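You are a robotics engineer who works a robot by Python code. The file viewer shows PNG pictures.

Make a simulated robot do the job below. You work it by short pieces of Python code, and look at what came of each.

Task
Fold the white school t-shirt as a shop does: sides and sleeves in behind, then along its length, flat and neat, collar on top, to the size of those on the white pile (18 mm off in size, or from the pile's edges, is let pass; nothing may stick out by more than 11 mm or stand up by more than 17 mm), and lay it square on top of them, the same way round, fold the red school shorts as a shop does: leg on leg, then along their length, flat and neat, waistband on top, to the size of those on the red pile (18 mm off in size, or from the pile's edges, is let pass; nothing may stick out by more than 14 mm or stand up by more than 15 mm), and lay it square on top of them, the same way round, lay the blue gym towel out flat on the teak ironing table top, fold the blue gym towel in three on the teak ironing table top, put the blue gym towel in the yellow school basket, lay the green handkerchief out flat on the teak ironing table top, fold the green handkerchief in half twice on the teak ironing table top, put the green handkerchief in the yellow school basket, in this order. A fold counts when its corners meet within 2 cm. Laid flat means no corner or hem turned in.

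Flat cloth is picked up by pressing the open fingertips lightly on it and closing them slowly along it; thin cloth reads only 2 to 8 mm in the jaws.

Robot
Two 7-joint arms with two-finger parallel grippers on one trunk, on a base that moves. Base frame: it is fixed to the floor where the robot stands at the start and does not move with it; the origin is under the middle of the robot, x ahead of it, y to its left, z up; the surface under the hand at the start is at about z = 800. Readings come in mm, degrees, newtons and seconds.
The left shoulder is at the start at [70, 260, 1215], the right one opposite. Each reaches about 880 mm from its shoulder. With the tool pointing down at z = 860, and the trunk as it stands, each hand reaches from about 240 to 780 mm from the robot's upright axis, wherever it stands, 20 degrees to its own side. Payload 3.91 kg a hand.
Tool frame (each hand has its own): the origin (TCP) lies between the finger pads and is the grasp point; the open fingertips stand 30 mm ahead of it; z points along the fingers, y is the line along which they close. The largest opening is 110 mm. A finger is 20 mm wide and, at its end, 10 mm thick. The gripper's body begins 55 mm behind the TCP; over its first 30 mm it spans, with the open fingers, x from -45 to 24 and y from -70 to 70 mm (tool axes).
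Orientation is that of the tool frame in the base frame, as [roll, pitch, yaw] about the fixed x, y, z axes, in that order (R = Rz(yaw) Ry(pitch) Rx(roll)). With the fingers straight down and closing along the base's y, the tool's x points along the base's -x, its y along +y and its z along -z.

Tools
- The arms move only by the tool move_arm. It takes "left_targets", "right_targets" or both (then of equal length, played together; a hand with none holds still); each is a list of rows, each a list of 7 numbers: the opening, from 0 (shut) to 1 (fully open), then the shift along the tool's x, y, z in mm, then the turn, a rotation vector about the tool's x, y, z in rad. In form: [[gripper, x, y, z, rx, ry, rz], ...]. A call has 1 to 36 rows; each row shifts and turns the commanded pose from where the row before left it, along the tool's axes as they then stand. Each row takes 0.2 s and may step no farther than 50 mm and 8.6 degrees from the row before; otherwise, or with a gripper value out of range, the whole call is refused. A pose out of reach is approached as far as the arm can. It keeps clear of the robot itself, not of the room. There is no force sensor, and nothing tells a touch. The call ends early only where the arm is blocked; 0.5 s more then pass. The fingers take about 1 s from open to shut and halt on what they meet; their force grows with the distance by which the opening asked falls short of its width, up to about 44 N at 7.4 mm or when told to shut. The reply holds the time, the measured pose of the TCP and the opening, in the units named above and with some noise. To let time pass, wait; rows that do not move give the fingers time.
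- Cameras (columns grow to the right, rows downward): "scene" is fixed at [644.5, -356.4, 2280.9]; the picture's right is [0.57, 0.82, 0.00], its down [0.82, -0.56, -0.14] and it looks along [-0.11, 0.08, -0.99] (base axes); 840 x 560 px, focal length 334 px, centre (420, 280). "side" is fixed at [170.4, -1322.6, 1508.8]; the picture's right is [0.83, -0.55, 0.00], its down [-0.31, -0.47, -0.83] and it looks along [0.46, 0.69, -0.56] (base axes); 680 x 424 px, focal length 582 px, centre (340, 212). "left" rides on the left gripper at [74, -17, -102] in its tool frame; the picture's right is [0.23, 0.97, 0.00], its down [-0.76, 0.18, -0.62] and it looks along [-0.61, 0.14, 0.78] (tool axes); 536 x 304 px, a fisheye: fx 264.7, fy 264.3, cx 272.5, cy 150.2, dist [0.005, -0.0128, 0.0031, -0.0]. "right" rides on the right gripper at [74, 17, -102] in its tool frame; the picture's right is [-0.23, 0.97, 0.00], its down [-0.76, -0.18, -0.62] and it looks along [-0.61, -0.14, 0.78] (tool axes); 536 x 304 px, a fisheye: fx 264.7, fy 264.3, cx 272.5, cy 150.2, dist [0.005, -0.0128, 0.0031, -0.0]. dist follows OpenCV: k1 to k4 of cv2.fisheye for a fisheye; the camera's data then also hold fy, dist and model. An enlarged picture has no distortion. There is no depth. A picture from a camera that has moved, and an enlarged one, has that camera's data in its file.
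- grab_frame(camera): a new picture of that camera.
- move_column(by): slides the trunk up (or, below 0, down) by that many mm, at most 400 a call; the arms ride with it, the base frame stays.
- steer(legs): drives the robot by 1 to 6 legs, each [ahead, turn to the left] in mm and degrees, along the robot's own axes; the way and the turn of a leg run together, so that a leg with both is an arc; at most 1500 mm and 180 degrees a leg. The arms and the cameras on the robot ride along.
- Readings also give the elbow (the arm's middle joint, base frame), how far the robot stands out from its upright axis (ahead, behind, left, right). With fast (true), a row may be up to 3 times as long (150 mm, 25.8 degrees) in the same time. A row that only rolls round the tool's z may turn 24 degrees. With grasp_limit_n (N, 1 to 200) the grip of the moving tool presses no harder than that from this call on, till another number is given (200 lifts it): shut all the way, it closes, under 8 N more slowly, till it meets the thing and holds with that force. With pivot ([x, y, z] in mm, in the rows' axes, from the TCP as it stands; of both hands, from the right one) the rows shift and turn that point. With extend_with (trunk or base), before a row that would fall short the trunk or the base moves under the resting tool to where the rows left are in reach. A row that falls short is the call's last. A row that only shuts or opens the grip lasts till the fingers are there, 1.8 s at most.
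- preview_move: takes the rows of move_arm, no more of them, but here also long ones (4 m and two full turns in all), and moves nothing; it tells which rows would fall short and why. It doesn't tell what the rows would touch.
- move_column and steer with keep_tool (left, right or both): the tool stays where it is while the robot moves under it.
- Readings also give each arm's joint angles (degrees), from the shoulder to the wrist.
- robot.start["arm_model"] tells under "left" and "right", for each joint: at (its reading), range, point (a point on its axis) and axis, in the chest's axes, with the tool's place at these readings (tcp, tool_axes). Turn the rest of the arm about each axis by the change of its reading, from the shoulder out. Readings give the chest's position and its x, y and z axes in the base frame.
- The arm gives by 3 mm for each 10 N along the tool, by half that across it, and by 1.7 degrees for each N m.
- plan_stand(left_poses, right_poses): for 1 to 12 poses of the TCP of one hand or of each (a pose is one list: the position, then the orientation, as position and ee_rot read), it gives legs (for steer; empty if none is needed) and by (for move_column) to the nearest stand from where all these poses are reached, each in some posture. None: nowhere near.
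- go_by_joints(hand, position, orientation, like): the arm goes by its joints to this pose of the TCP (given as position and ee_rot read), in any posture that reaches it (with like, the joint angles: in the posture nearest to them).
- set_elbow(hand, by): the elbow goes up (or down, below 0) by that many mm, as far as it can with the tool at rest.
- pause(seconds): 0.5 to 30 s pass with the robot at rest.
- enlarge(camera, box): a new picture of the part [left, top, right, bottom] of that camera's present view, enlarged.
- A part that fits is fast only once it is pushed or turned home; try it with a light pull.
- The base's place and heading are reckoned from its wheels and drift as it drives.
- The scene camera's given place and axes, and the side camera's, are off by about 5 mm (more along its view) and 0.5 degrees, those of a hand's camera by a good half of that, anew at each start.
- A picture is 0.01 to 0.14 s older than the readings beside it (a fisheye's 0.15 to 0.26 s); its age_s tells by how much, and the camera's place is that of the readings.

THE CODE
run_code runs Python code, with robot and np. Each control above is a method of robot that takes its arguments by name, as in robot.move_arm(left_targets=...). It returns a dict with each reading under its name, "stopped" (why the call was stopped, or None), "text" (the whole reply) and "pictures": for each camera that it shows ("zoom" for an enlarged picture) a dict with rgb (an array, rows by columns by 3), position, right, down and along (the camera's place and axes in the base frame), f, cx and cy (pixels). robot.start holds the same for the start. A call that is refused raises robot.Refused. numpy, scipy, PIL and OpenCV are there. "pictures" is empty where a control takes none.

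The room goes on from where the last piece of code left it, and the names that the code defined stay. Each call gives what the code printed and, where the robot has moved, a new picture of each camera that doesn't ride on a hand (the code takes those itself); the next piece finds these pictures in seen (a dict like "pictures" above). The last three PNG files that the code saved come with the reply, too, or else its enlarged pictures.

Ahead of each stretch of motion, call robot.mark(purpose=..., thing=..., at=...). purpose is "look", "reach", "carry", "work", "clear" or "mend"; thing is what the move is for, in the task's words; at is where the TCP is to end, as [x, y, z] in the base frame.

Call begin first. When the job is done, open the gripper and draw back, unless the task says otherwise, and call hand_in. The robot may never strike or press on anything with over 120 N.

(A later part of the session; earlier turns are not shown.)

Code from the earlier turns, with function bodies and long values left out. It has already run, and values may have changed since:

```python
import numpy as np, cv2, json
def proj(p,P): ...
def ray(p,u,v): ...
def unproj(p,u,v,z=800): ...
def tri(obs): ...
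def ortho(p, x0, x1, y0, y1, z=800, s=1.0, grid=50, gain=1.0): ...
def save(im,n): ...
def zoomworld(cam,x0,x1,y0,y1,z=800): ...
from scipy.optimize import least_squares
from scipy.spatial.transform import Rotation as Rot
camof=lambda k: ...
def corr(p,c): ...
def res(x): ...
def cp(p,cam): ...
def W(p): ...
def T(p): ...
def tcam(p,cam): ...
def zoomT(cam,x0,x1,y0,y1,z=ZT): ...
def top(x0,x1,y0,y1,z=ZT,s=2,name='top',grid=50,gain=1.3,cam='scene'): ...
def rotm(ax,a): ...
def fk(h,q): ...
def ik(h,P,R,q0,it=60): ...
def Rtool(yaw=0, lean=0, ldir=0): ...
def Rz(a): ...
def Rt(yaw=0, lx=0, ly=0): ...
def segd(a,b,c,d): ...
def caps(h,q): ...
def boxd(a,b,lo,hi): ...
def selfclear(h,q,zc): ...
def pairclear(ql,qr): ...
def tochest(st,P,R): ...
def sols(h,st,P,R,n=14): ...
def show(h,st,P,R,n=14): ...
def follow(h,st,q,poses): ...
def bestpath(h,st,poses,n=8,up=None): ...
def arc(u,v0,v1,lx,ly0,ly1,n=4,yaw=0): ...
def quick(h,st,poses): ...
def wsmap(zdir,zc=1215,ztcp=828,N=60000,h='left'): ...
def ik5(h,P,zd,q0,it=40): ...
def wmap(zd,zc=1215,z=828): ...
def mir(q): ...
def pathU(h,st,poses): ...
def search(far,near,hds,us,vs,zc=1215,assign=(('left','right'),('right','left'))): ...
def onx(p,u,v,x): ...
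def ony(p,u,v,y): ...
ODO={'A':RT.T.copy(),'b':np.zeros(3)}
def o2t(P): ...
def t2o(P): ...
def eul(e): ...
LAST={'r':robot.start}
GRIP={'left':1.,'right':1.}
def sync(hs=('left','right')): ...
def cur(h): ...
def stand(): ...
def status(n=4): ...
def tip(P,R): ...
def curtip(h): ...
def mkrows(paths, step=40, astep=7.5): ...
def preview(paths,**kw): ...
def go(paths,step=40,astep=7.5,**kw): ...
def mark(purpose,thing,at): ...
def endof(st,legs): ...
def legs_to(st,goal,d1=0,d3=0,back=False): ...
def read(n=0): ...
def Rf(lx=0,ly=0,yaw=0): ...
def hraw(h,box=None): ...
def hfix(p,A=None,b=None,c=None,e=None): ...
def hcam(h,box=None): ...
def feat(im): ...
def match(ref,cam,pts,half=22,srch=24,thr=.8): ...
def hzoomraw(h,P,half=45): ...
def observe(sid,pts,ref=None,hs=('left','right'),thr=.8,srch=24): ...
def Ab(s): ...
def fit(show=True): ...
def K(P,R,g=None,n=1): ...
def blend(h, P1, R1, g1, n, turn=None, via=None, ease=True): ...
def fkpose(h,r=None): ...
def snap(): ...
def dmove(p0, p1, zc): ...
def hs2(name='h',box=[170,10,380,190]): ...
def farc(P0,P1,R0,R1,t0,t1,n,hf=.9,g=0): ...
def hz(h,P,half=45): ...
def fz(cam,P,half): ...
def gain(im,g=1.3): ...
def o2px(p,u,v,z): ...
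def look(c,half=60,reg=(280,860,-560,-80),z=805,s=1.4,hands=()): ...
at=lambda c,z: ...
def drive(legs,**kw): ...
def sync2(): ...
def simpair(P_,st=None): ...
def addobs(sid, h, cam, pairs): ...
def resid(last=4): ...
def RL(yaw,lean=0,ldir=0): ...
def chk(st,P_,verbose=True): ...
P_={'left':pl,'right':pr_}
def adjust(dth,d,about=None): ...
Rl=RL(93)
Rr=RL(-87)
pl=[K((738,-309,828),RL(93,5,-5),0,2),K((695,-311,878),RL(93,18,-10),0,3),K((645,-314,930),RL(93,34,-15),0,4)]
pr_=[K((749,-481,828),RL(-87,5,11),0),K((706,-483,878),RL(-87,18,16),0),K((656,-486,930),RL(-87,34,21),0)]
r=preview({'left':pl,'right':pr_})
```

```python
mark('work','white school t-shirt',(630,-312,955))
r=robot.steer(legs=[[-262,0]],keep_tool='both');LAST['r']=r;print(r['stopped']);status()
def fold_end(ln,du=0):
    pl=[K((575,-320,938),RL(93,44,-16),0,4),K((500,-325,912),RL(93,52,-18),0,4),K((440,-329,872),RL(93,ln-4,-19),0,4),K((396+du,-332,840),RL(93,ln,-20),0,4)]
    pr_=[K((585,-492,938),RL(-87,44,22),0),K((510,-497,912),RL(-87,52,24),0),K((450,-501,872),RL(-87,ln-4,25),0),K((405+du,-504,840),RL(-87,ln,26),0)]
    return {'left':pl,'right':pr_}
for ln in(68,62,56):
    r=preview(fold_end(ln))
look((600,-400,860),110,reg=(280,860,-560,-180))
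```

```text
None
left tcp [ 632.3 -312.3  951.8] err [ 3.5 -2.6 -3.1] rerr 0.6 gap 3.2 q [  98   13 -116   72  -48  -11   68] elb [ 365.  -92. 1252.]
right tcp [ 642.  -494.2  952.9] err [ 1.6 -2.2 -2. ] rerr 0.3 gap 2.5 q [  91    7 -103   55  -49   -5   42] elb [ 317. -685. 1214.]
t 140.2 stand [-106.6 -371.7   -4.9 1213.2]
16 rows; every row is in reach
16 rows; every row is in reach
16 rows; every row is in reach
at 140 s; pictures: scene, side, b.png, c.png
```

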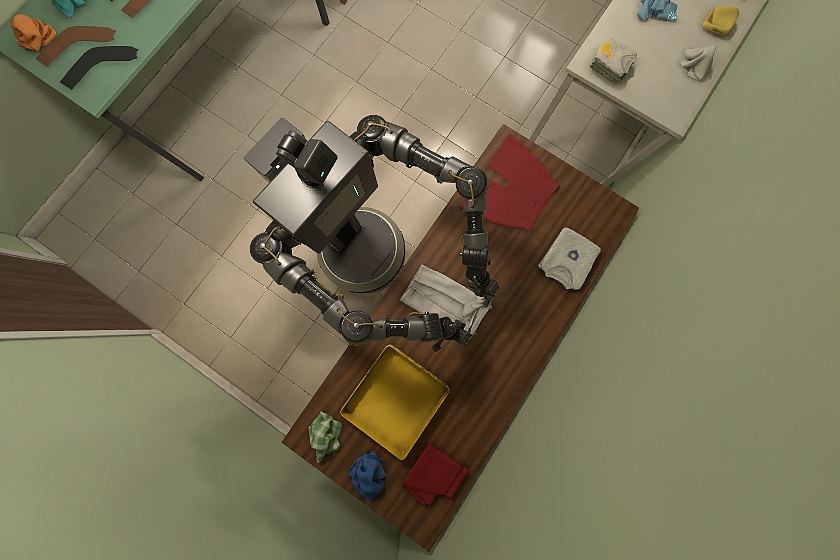

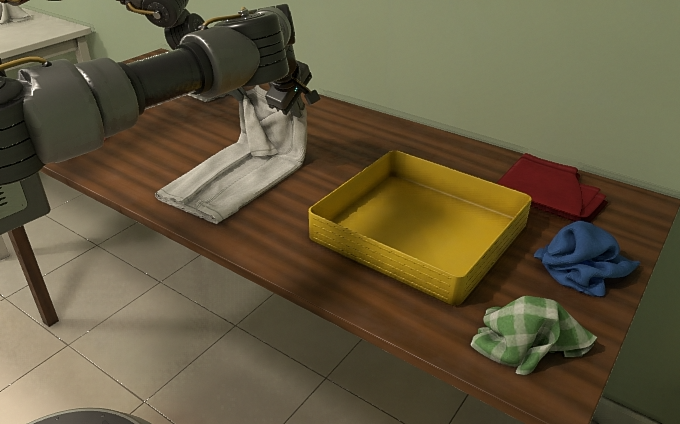

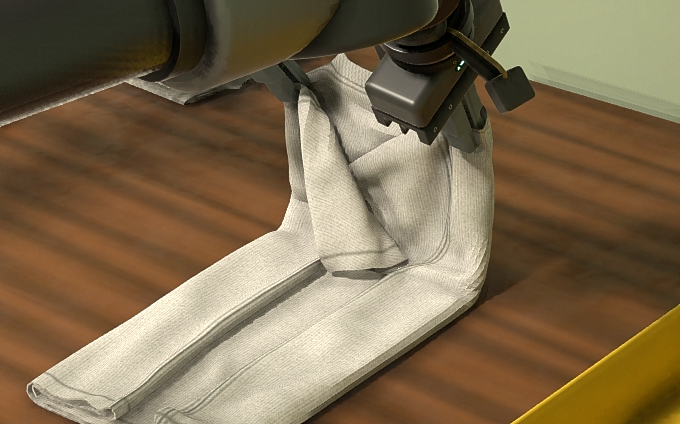

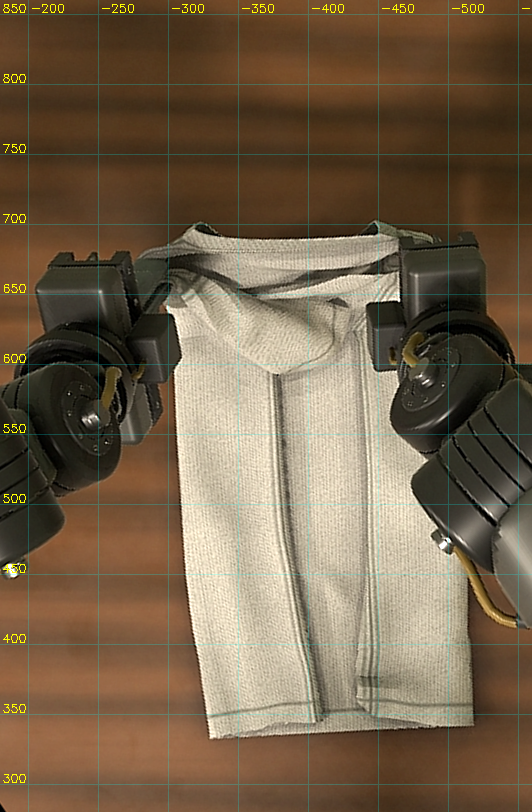

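```python
mark('work','white school t-shirt',(372,-323,852))
go(fold_end(66));status()
look((450,-420,830),90,reg=(260,640,-580,-260),s=2.2,z=825,hands=['left','right'])
```

```text
left tcp [ 372.  -324.3  851.3] err [ 1.8 -1.7 -0.9] rerr 0.8 gap 2.9 q [  87    4 -146  123  -27  -95  101] elb [ 361. -145. 1168.]
right tcp [ 382.  -518.2  851.8] err [ 1.6 -2.2 -0.4] rerr 0.4 gap 2.5 q [  56   38 -115  119   44  -47  -18] elb [ 174. -868. 1024.]
t 143.8 stand [-107.  -371.9   -4.9 1212.8]
at 144 s; pictures: scene, side, b.png, c.png, a.png
```

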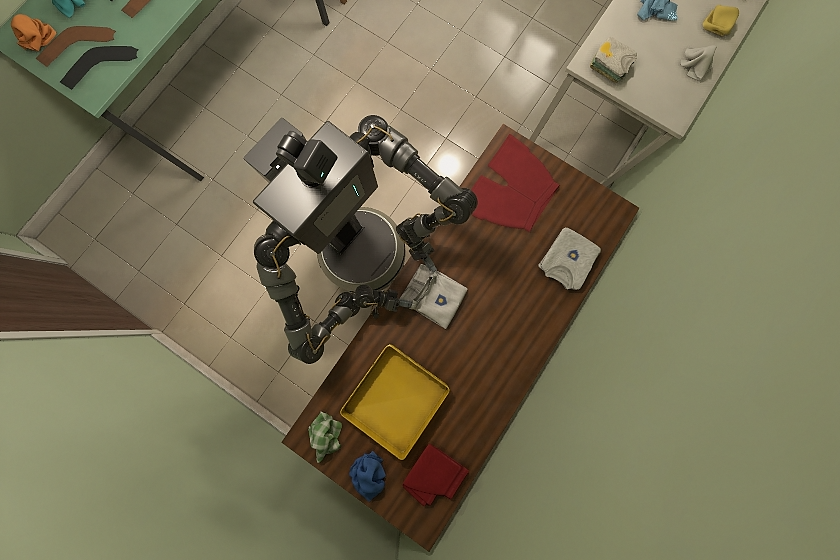

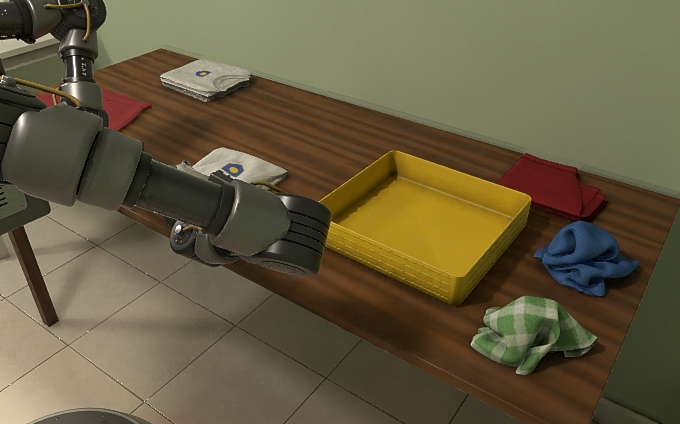

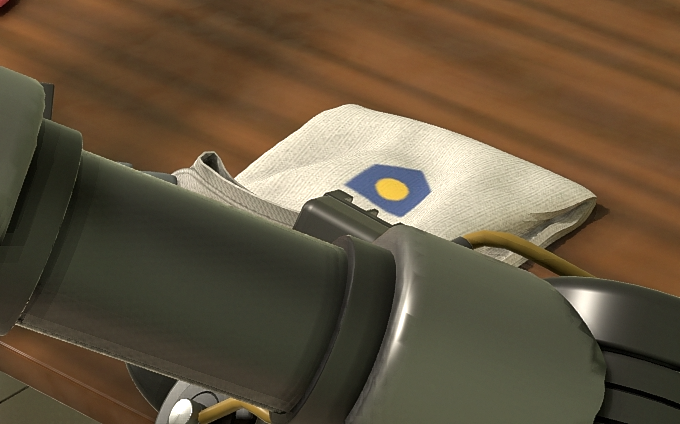

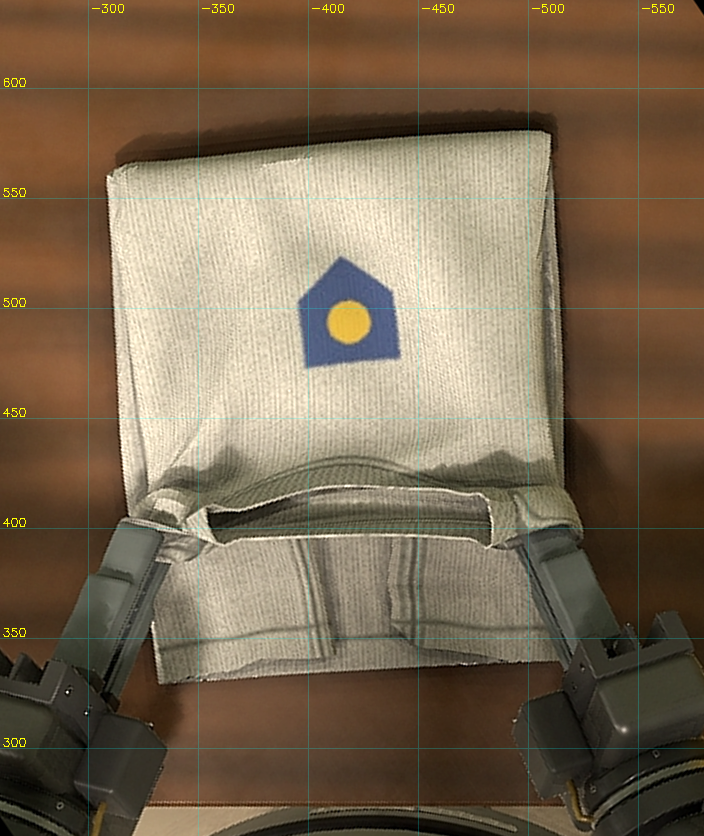

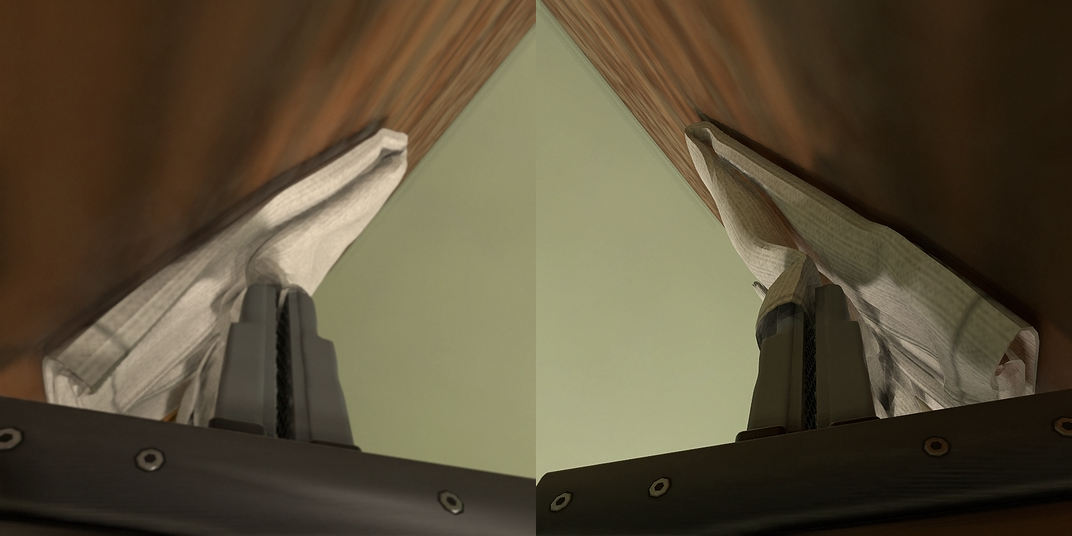

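```python
mark('clear','white school t-shirt',(290,-300,880))
Rl=RL(93,68,-20);Rr=RL(-87,68,26)
dn=lambda R:(R[:,1] if R[2,1]<0 else -R[:,1])
pL=np.array([388,-332,838.]);pR=np.array([386,-503,838.])
pl=[K(pL,Rl,0,2),K(pL+dn(Rl)*10,Rl,22,4),K(pL+dn(Rl)*10,Rl,22,1),K(pL+dn(Rl)*6+[-35,12,4],Rl,22,3),K((325,-300,865),RL(93,58,-25),22,3)]
pr_=[K(pR,Rr,0),K(pR+dn(Rr)*10,Rr,22),K(pR+dn(Rr)*10,Rr,22),K(pR+dn(Rr)*6+[-35,-15,4],Rr,22),K((325,-545,865),RL(-87,58,31),22)]
r=preview({'left':pl,'right':pr_})
if 'every row' in r['text']:
    go({'left':pl,'right':pr_});status()
    look((450,-420,830),90,reg=(260,640,-580,-260),s=2.2,z=822,hands=['left','right'])
```

```text
13 rows; every row is in reach
left tcp [ 304.  -289.6  880.2] err [ 2.  -0.3 -0.7] rerr 0.8 gap 21.9 q [  77   23 -125  140  -43  -96   92] elb [ 340.  -26. 1113.]
right tcp [ 304.2 -560.   880.8] err [ 1.  -1.9 -0.1] rerr 0.5 gap 21.8 q [  62   50 -122  136   38  -50  -13] elb [ 143. -926. 1069.]
t 147.1 stand [-106.6 -372.2   -4.9 1213.4]
at 147 s; pictures: scene, side, b.png, c.png, a.png
```

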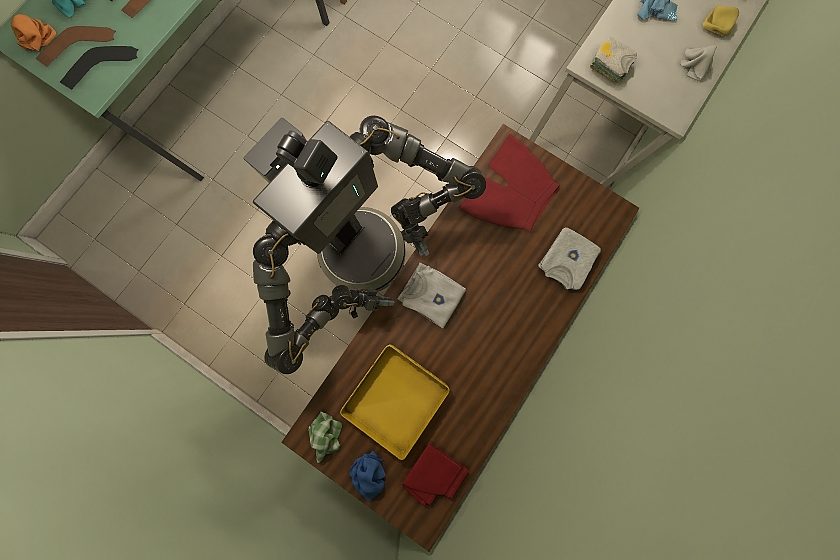

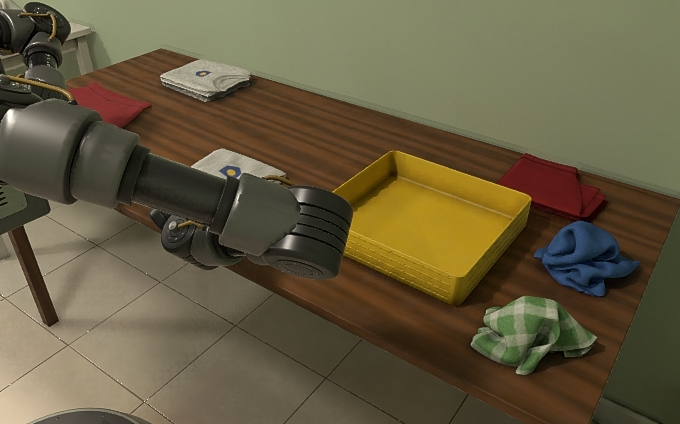

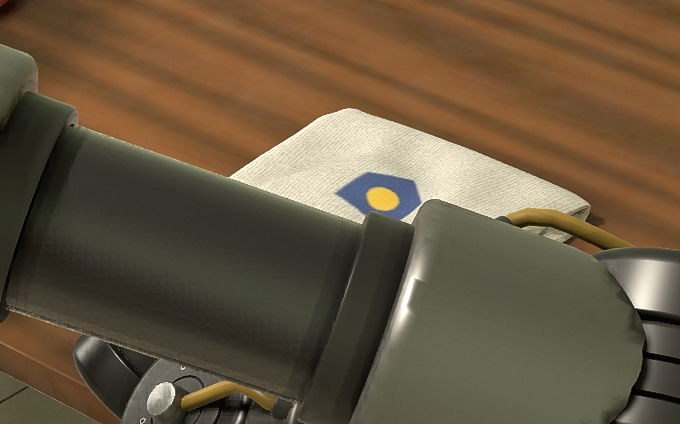

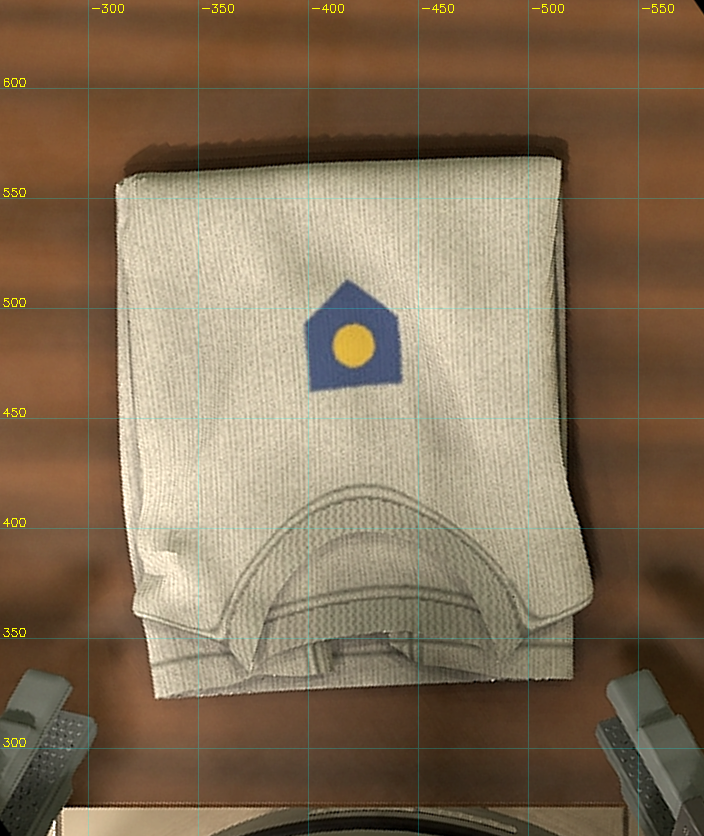

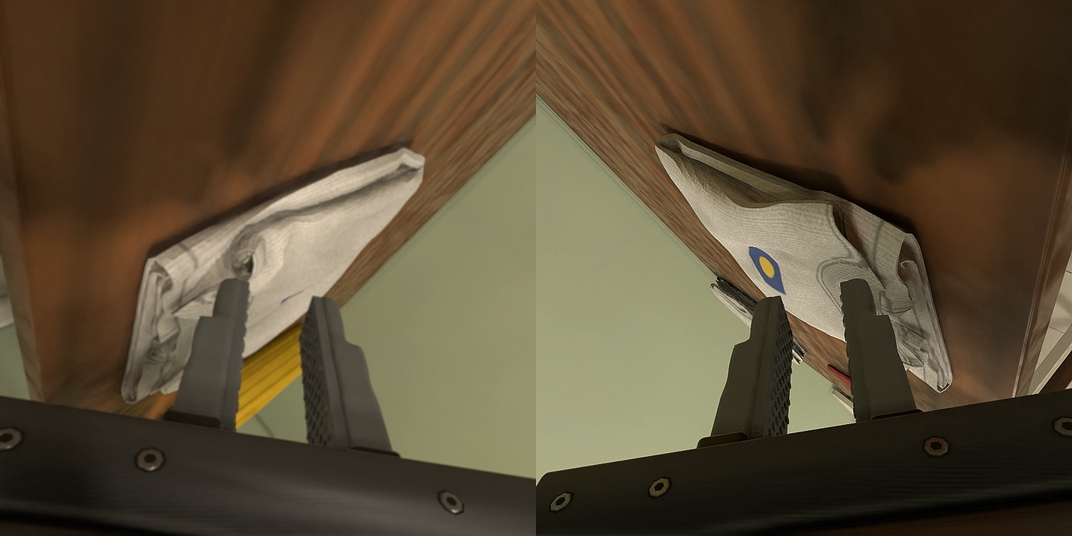

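```python
c=(430,-420,820)
A3=fz('scene',c,45);aL=hcam('left',[130,0,410,200]);aR=hcam('right',[130,0,410,200])
s_=lambda u,v:(A3,*o2px(A3,u,v,822))
print('hemL',tri([s_(323,-331),(aL,148,262)]));print('hemR',tri([s_(331,-520),(aR,916-536,236)]))
print('shL',tri([s_(362,-321),(aL,243,262)]));print('shR',tri([s_(368,-529),(aR,833-536,207)]))
print('crest',tri([s_(483,-420),(aR,768-536,268)]))
pS=fz('side',(450,-420,830),90);print('crest',tri([s_(483,-420),(pS,381,199)]),'foldR',tri([s_(568,-514),(pS,590,207)]),'foldL',tri([s_(560,-320),(pS,350,109)]))
for st in((220,-340,0,1215),(235,-345,0,1215),(235,-345,0,1170)):
  for ln in(15,25):
    chk(st,{'left':[K((548,-414,803),RL(-87,6,183)),K((535,-414,803),RL(-87,20,183)),K((760,-340,900),RL(-55,20,215)),K((880,-130,950),RL(-5,15,265)),K((865,20,950),RL(0,15,270)),K((865,150,850),RL(0,ln,270))]})
```

```text
hemL (array([ 319.38, -330.23,  808.6 ]), [2.580331132064376, 2.580331132064498])
hemR (array([ 329.65, -519.83,  801.75]), [0.7953011401283518, 0.7953011401283858])
shL (array([ 359.44, -324.9 ,  828.82]), [4.104915402956845, 4.104915402956861])
shR (array([ 368.79, -530.3 ,  811.64]), [2.211485187836696, 2.211485187836817])
crest (array([ 484.18, -421.54,  824.79]), [1.7676451854002875, 1.7676451854003217])
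crest (array([ 482.72, -420.02,  824.52]), [0.3199085886690829, 0.3199085886690316]) foldR (array([ 568.43, -513.26,  810.09]), [0.45166116613999674, 0.45166116614026347]) foldL (array([ 558.83, -318.83,  821.65]), [1.5983726205036972, 1.5983726205037085])
[220, -340, 0, 1215] None {'left': (3, [[94, -18, -121, 101, -54, 3, -60], [88, 28, -144, 24, -51, 62, -73]])}
[220, -340, 0, 1215] None {'left': (0, None)}
[235, -345, 0, 1215] None {'left': (3, [[94, -19, -121, 104, -54, 2, -57], [90, 33, -138, 32, -55, 53, -76]])}
[235, -345, 0, 1215] None {'left': (3, [[94, -19, -121, 104, -54, 2, -57], [85, 32, -145, 22, -42, 73, -70]])}
[235, -345, 0, 1170] None {'left': (3, [[100, -17, -117, 108, -55, 5, -54], [96, 34, -138, 36, -60, 53, -78]])}
[235, -345, 0, 1170] None {'left': (3, [[100, -17, -117, 108, -55, 5, -54], [92, 32, -146, 26, -51, 73, -75]])}
at 147 s; pictures: 416_zoom.png, 417_zoom.png, 418_zoom.png
```

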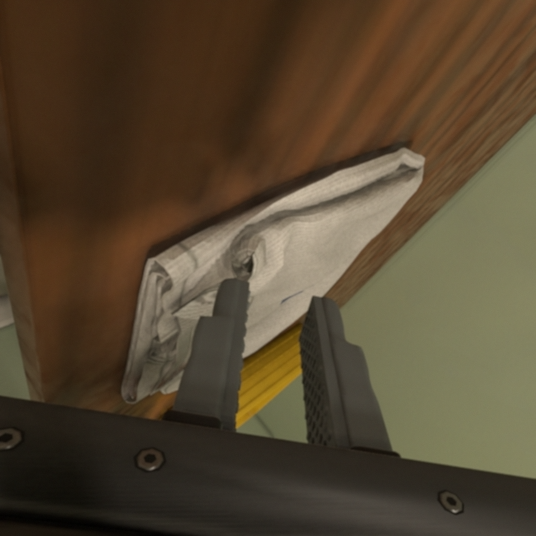

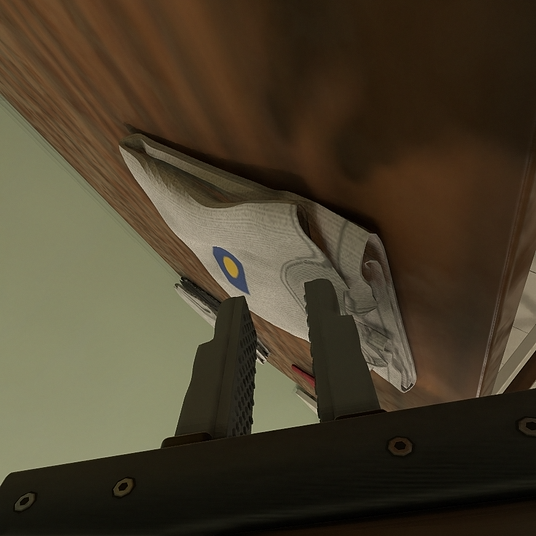

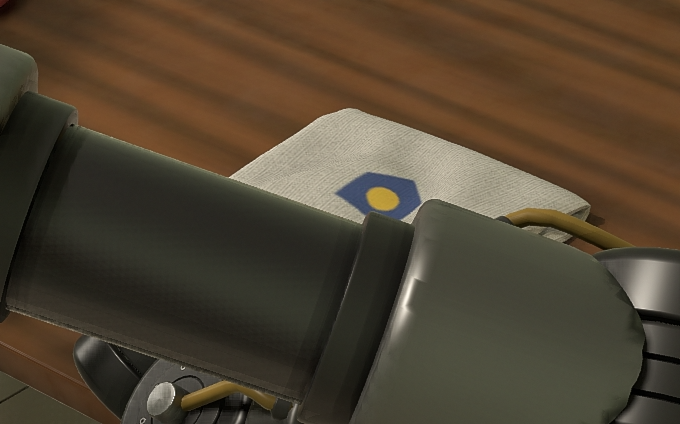

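```python
def pre(st_now,st_goal,P,R):
    M=Rz(st_now[2]-st_goal[2]);return M@(np.array(P,float)-[st_goal[0],st_goal[1],0])+[st_now[0],st_now[1],0],M@R
def two_arcs(st,goal):
    L=np.hypot(goal[0]-st[0],goal[1]-st[1]);dh=goal[2]-st[2]
    x=least_squares(lambda x:endof(st,[[x[0],x[1]],[x[0],dh-x[1]]])[:2]-np.array(goal[:2]),[L/2,0]).x
    return [[round(float(x[0]),1),round(float(x[1]),1)],[round(float(x[0]),1),round(float(dh-x[1]),1)]]
st=stand();G=(232,-345,0);legs=two_arcs(st,G);print(legs)
PL,RLh=pre(st,G,(565,-414,905),RL(-87,6,183));PR,RRh=pre(st,G,(600,-720,1000),RL(-60,15,10))
pl=blend('left',PL,RLh,40,26,turn=-185,via=(330,-330,930));pr_=blend('right',PR,RRh,40,26,via=(300,-640,960))
P_={'left':pl,'right':pr_};print(simpair(P_));r=preview(P_,astep=8.5)
if 'every row' in r['text']:
    mark('reach','white school t-shirt',(565,-414,935))
    go(P_,astep=8.5);status();refE=zoomT('scene',300,600,-560,-280)
    drive(legs);status()
    a=hcam('left',[100,0,440,220]);save(np.hstack([ortho(a,300,640,-560,-280,815,2.5,20,1.3),ortho(refE,300,640,-560,-280,815,2.5,20,1.3)]),'c');save(a['rgb'],'a')
```

```text
[[170.3, 16.5], [170.3, -11.6]]
[224, 228, 231, 229, 226, 224, 224, 227, 209, 218, 229, 242, 257, 274, 292, 238, 234, 232, 230, 229, 211, 195, 181, 169, 159, 153]
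26 rows; left hand would fall short: row 3, 4, 5, 6, 7, 8, 9, 10, 11, 12, 13, 14, 15, 16, 17, 18, 19, 20, 21, 22, 23, 24, 25, 26 (row 3: joint 3, 5 at its end (1 is at the shoulder); short by 4.0 mm and 5.0 degrees; another posture of the arm reaches the last pose; with extend_with the robot looks for a place from which the rows are in reach)
right hand would fall short: row 9, 10, 11, 12, 13, 15, 17, 20 (row 9: joint 3, 4 at its end (1 is at the shoulder); short by 10.0 mm and 1.0 degrees; the last pose is in reach with the trunk moved by -50.0 mm; with extend_with the robot looks for a place from which the rows are in reach)
at 147 s; pictures: scene, side
```

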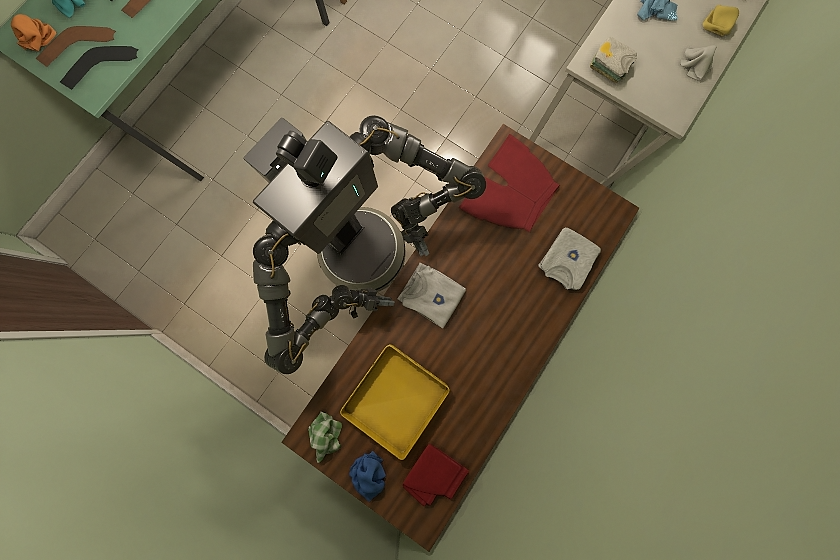

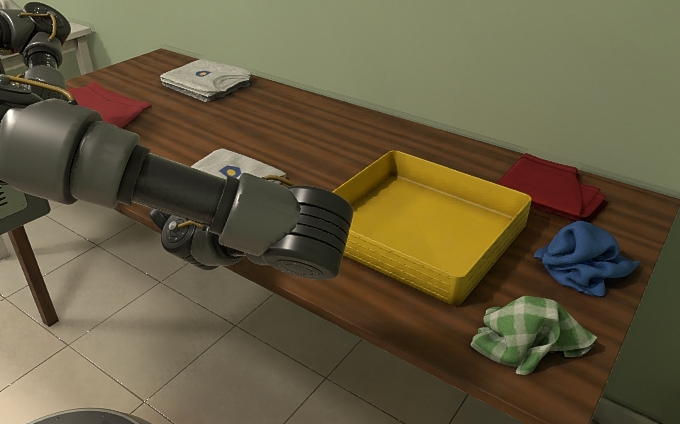

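```python
def decomp(R):
    z=R[:,2];ax=np.cross([0,0,-1.],z);s=np.linalg.norm(ax);rv=ax/s*np.arctan2(s,-z[2]) if s>1e-9 else np.zeros(3)
    R0=Rot.from_rotvec(rv).as_matrix().T@R
    return rv,np.degrees(np.arctan2(R0[1,0],R0[0,0]))
def blend2(h,P1,R1,g1,n=None,spin=0,via=None,lift=0,start=None,step=45,astep=8):
    # spin: +1/-1 forces the sense of the roll about the vertical; lift: extra height in mid path
    P0,R0,g0=start or (curtip(h),cur(h)[1],GRIP[h]*110);g1=g0 if g1 is None else g1;P1=np.array(P1,float)
    l0,y0=decomp(R0);l1,y1=decomp(R1);dy=(y1-y0+180)%360-180
    if spin and dy*spin<0: dy+=360*spin
    if n is None: n=max(2,int(np.ceil(max((np.linalg.norm(P1-P0)+lift)*1.3/step,np.hypot(abs(dy),np.degrees(np.linalg.norm(l1-l0)))*1.1/astep))))
    out=[]
    for i in range(1,n+1):
        t=i/n;s=t*t*(3-2*t)*.5+t*.5
        P=P0+(P1-P0)*s if via is None else (1-s)**2*P0+2*s*(1-s)*np.array(via,float)+s*s*P1
        P=P+[0,0,lift*np.sin(np.pi*s)]
        out.append(K(P,Rot.from_rotvec(l0+(l1-l0)*t).as_matrix()@Rf(0,0,y0+dy*t),g0+(g1-g0)*t))
    return out
def both(l,r,**kw):
    # l, r: dicts of blend2 arguments; played in the same number of rows
    n=max(len(blend2('left',**l)),len(blend2('right',**r)));return {'left':blend2('left',n=n,**l),'right':blend2('right',n=n,**r)}
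PR,RRh=pre(st,G,(680,-720,980),RL(-70,20,10))
P_=both(dict(P1=PL,R1=RLh,g1=40,spin=-1,via=(350,-340,900)),dict(P1=PR,R1=RRh,g1=40,via=(370,-640,920)));print(simpair(P_));r=preview(P_,astep=8.5)
if 'every row' in r['text']:
    mark('reach','white school t-shirt',(565,-414,935))
    go(P_,astep=8.5);status();refE=zoomT('scene',300,600,-560,-280)
    drive(legs);status()
    a=hcam('left',[100,0,440,220]);save(np.hstack([ortho(a,300,640,-560,-280,815,2.5,20,1.3),ortho(refE,300,640,-560,-280,815,2.5,20,1.3)]),'c');save(a['rgb'],'a')
```

```text
[223, 226, 228, 227, 222, 218, 215, 212, 210, 208, 208, 208, 212, 219, 227, 235, 244, 254, 265, 262, 264, 267, 272, 279, 282, 283, 286]
27 rows; left hand would fall short: row 13, 14, 15, 16, 17, 18, 19, 20, 21, 22, 23, 24, 25, 26, 27 (row 13: joint 5, 6 at its end (1 is at the shoulder); short by 5.0 mm and 4.0 degrees; another posture of the arm reaches the last pose; with extend_with the robot looks for a place from which the rows are in reach)
at 147 s; pictures: scene, side
```

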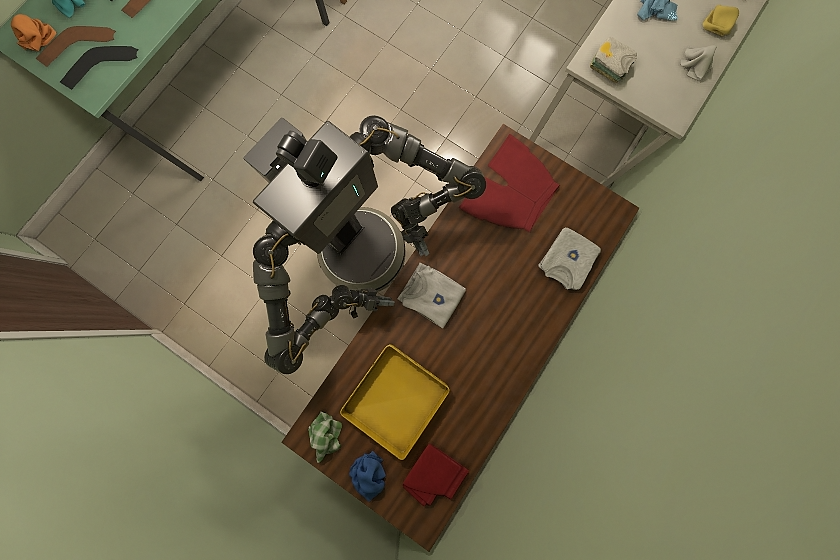

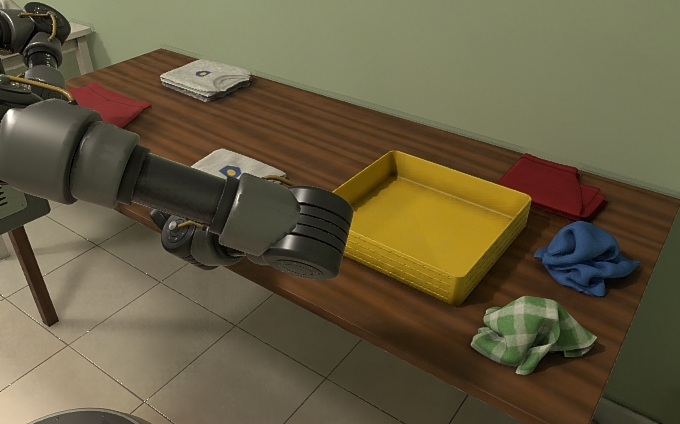

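```python
def ok(P_,**kw):
    rows,poses=mkrows(P_,**kw);n=len(next(iter(rows.values())))
    if n>36: rows,poses=mkrows({h:[k[:3] for k in p[1::2]+p[-1:]] for h,p in P_.items()},step=500,astep=60)
    t=robot.preview_move(**{h+'_targets':v for h,v in rows.items()})['text'];return 'every row' in t,t
found=None
for mid,Rm in(((340,-330,930),RL(50,25,-20)),((330,-380,920),RL(50,25,-10)),((300,-300,900),RL(50,20,-40)),((380,-330,960),RL(60,30,0)),((300,-400,900),RL(50,25,-40))):
    a=blend2('left',mid,Rm,30);b=blend2('left',PL,RLh,40,start=(np.array(mid,float),Rm,30),spin=-1)
    o,t=ok({'left':a+b},astep=8.5);print(mid,len(a+b),t[:160])
    if o and found is None: found=a+b
```

```text
(340, -330, 930) 28 left hand would fall short: row 7, 8, 9, 10, 11, 12, 13, 14, 15, 16, 17, 18, 19, 20, 21, 22, 23, 25, 27, 28 (row 7: joint 6 at its end (1 is at the shoulder); s
(330, -380, 920) 28 left hand would fall short: row 6, 7, 8, 9, 10, 11, 12, 13, 14, 16, 18, 21, 23, 26, 28 (row 6: joint 6 at its end (1 is at the shoulder); short by 8.0 mm and 4.
(300, -300, 900) 28 left hand would fall short: row 8, 9, 10, 11, 12, 13, 14, 15, 16, 17, 18, 19, 20, 21, 22, 23, 24, 25, 26, 27 (row 8: joint 4, 5, 6 at its end (1 is at the shoul
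(380, -330, 960) 29 left hand would fall short: row 5, 6, 7, 8, 9, 10, 11, 13, 15, 17, 19, 21, 27, 28, 29 (row 5: joint 6 at its end (1 is at the shoulder); short by 8.0 mm and 3.0
(300, -400, 900) 28 left hand would fall short: row 7, 8, 9, 10, 11, 12, 13, 14, 15, 16, 17, 18, 19, 20, 21, 22, 23, 24, 26 (row 7: joint 5, 6 at its end (1 is at the shoulder); sh
at 147 s; pictures: scene, side
```

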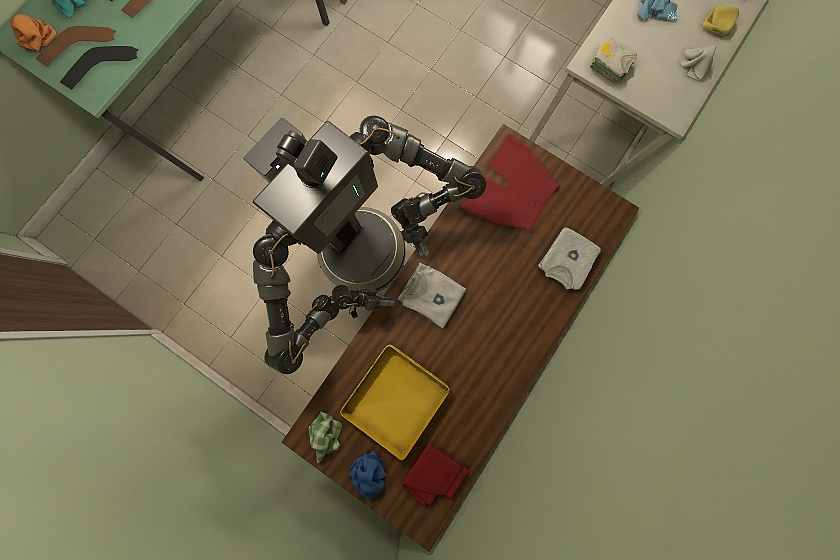

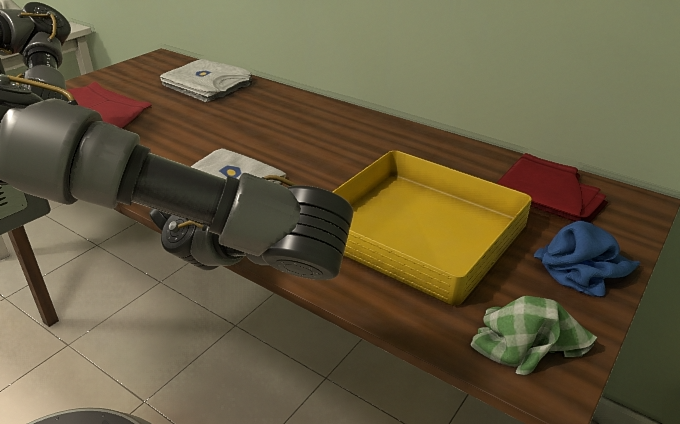

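```python
def solveU(h,P,R,st=None,seed=None):
    st=st or stand();k=K(P,R)
    if seed is not None:
        q,o=ik(h,*tochest(st,k[0],k[1]),np.radians(seed));return q if o else None
    A=pathU(h,st,[k[:2]]);return A[0][0] if A else None
def jpath(h,q1,g1,n=None,st=None):
    st=st or stand();q0=np.radians(LAST['r'][h+'_joint angles']);M=Rz(st[2]);o=np.array([st[0],st[1],st[3]]);g0=GRIP[h]*110
    def pose(t):
        p,R,_,_=fk(h,q0+(q1-q0)*t);return M@p+o,M@R
    if n is None:
        ps=[pose(t) for t in np.linspace(0,1,41)]
        n=int(np.ceil(40*max(max(np.linalg.norm(a[0]-b[0]) for a,b in zip(ps,ps[1:]))/44,max(np.degrees(Rot.from_matrix(a[1].T@b[1]).magnitude()) for a,b in zip(ps,ps[1:]))/8)))
    e=cur(h)[0]-pose(0)[0]
    return [(pose(i/n)[0]+e*(1-i/n),pose(i/n)[1],(g0+(g1-g0)*i/n)/110,1) for i in range(1,n+1)]
q1=solveU('left',PL,RLh);print(np.degrees(q1))
jl=jpath('left',q1,40);print(len(jl),[(k[0]+30*k[1][:,2]).round().tolist() for k in jl[::3]]);print(ok({'left':jl},astep=8.5,step=49))
```

```text
[ 107.78  -14.59 -111.98  108.67  -56.15   13.1   -54.26]
25 [[326.0, -315.0, 861.0], [325.0, -355.0, 852.0], [320.0, -389.0, 848.0], [311.0, -416.0, 847.0], [299.0, -438.0, 850.0], [283.0, -453.0, 857.0], [265.0, -463.0, 869.0], [244.0, -468.0, 885.0], [219.0, -469.0, 905.0]]
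(True, 'every row is in reach')
at 147 s; pictures: scene, side
```

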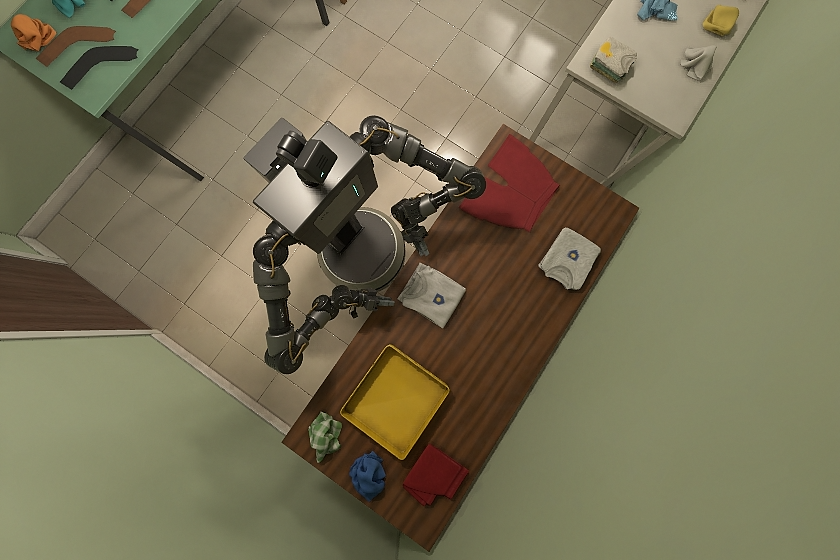

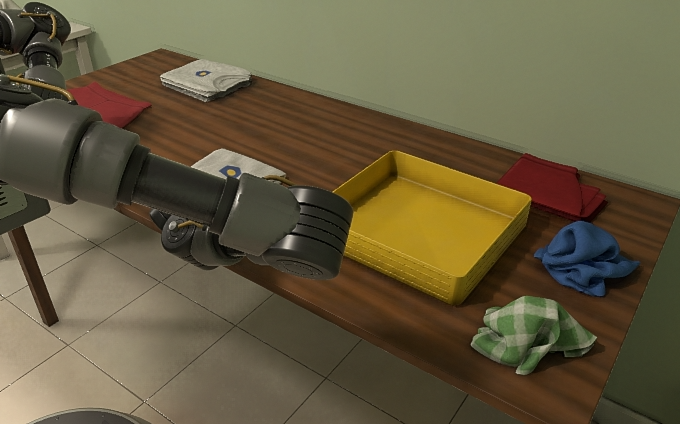

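```python
def lifted(ks,d): return [(k[0]+[0,0,d*np.sin(np.pi*(i+1)/len(ks))],)+tuple(k[1:]) for i,k in enumerate(ks)]
P_={'left':lifted(jl,20),'right':blend2('right',PR,RRh,40,n=len(jl),via=(370,-640,920))};print(min(simpair(P_)));o,t=ok(P_,astep=8.5,step=49);print(t)
if o:
    mark('reach','white school t-shirt',(565,-414,935))
    go(P_,astep=8.5,step=49);status();refE=zoomT('scene',300,600,-560,-280)
    drive(legs);status()
    a=hcam('left',[100,0,440,220]);save(np.hstack([ortho(a,300,640,-560,-280,815,2.5,20,1.3),ortho(refE,300,640,-560,-280,815,2.5,20,1.3)]),'c');save(a['rgb'],'a')
```

```text
160
every row is in reach
left tcp [ 223.7 -470.8  936. ] err [ 1.4 -1.5  1.1] rerr 0.6 gap 40.1 q [ 112  -16 -116  109  -49   15  -53] elb [ 309. -277. 1335.]
right tcp [ 297.7 -786.9 1008. ] err [ 0.2 -2.  -0.2] rerr 0.3 gap 44.6 q [ 123   66 -121  134  -69   -8   46] elb [  74. -983. 1295.]
t 153.0 stand [-107.  -372.1   -4.9 1213.2]
left tcp [ 569.2 -421.1  936.2] err [-0.6 -0.7 -0.1] rerr 0.0 gap 40.1 q [ 112  -16 -116  109  -49   15  -53] elb [ 642. -219. 1333.]
right tcp [ 665.8 -730.4 1010. ] err [-0.4 -0.  -0.4] rerr 0.0 gap 39.9 q [ 122   65 -121  134  -69   -8   47] elb [ 457. -944. 1300.]
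t 156.2 stand [ 232.1 -346.6   -0.8 1212.2]
at 156 s; pictures: scene, side, c.png, a.png
```

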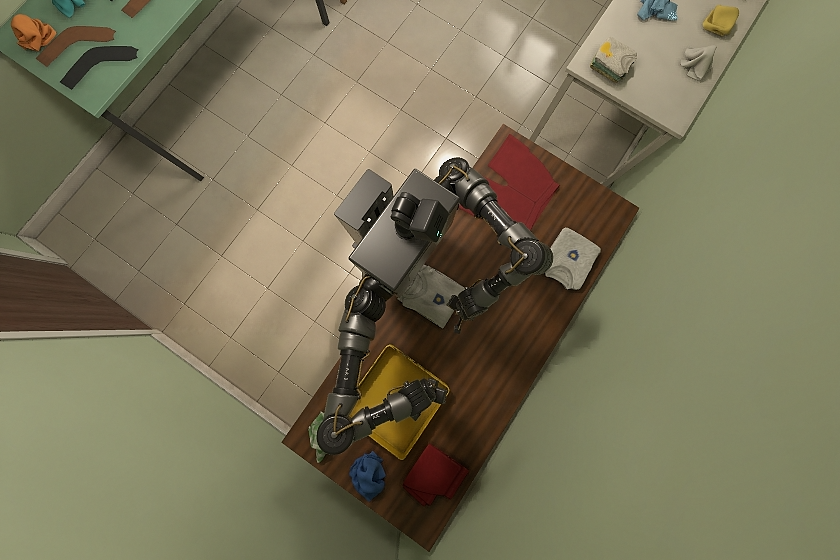

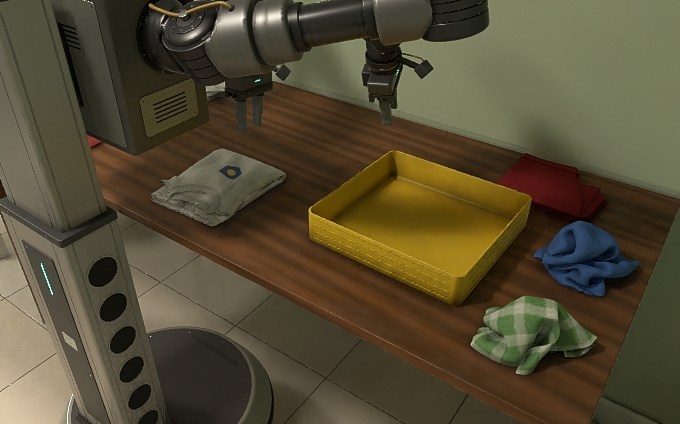

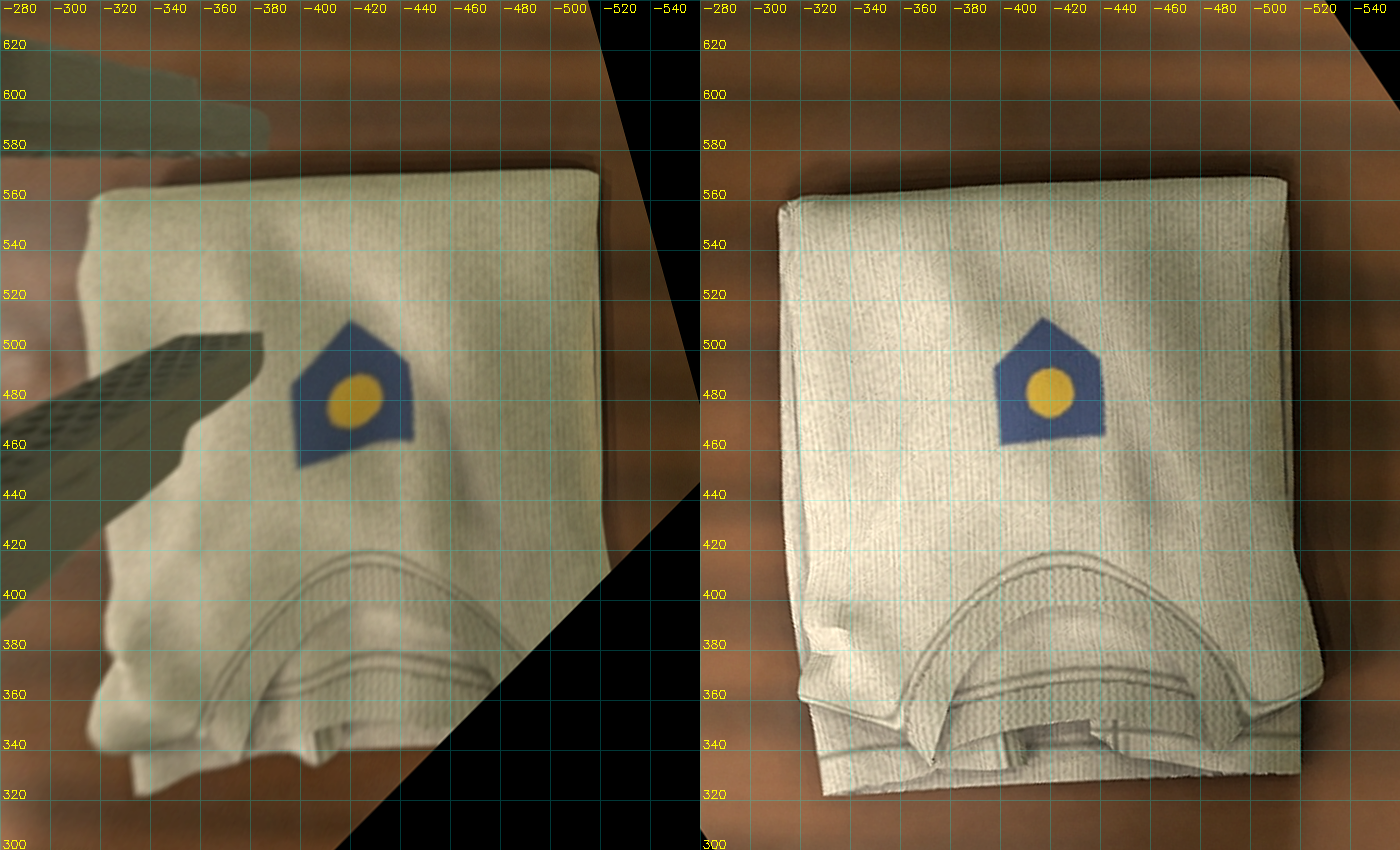

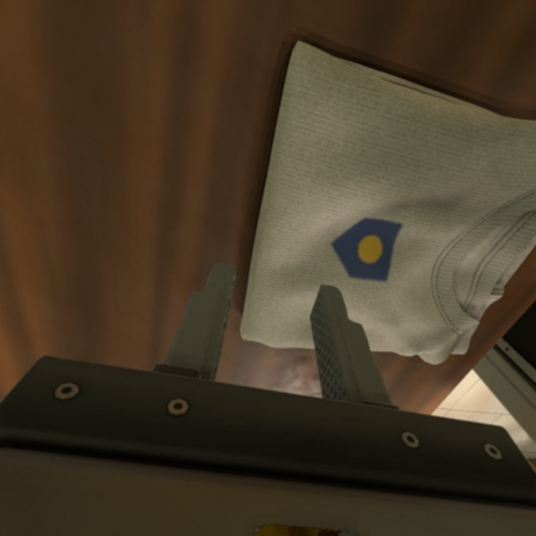

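```python
adjust(0,(-3,5.5))
mark('reach','white school t-shirt',(537,-415,831))
Rg=lambda ln:RL(-87,ln,183)
pl=[K((551,-414,840),Rg(6),40,3),K((550,-414,815),Rg(6),40,2),K((550,-414,800.8),Rg(6),40,2)]
pl2=[K((543,-414.5,800.8),Rg(9),26,4),K((537.5,-415,801),Rg(14),14,3),K((533.5,-415,801.5),Rg(19),5,3),K((533,-415,802),Rg(20),0,3)]
o,t=ok({'left':pl+pl2});print(t)
if o:
    go({'left':pl});status();a=hcam('left',[170,10,380,190])
    go({'left':pl2});status();b=hcam('left',[170,10,380,190])
    save(gain(np.hstack([a['rgb'],b['rgb']])),'a');save(gain(fz('side',(480,-420,820),80)['rgb']),'b')
```

```text
every row is in reach
left tcp [ 553.7 -413.5  832.7] err [0.6 0.3 2.1] rerr 0.4 gap 40.1 q [  92  -17 -118  102  -58    2  -58] elb [ 658. -224. 1214.]
right tcp [ 663.2 -724.9 1009.8] err [ 0.   0.  -0.6] rerr 0.0 gap 39.9 q [ 123   65 -121  134  -69   -8   47] elb [ 454. -937. 1296.]
t 158.0 stand [ 229.5 -340.9   -0.8 1210.3]
left tcp [ 546.7 -415.   832.7] err [ 3.5 -0.5  2.5] rerr 0.6 gap 5.7 q [  89  -13 -117   97  -56   14  -66] elb [ 662. -200. 1192.]
right tcp [ 664.5 -726.5 1009.6] err [ 1.3 -1.7 -0.8] rerr 0.0 gap 39.9 q [ 123   65 -121  134  -69   -8   47] elb [ 454. -937. 1296.]
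t 160.8 stand [ 231.2 -340.9   -0.8 1211. ]
at 161 s; pictures: scene, side, a.png, b.png
```

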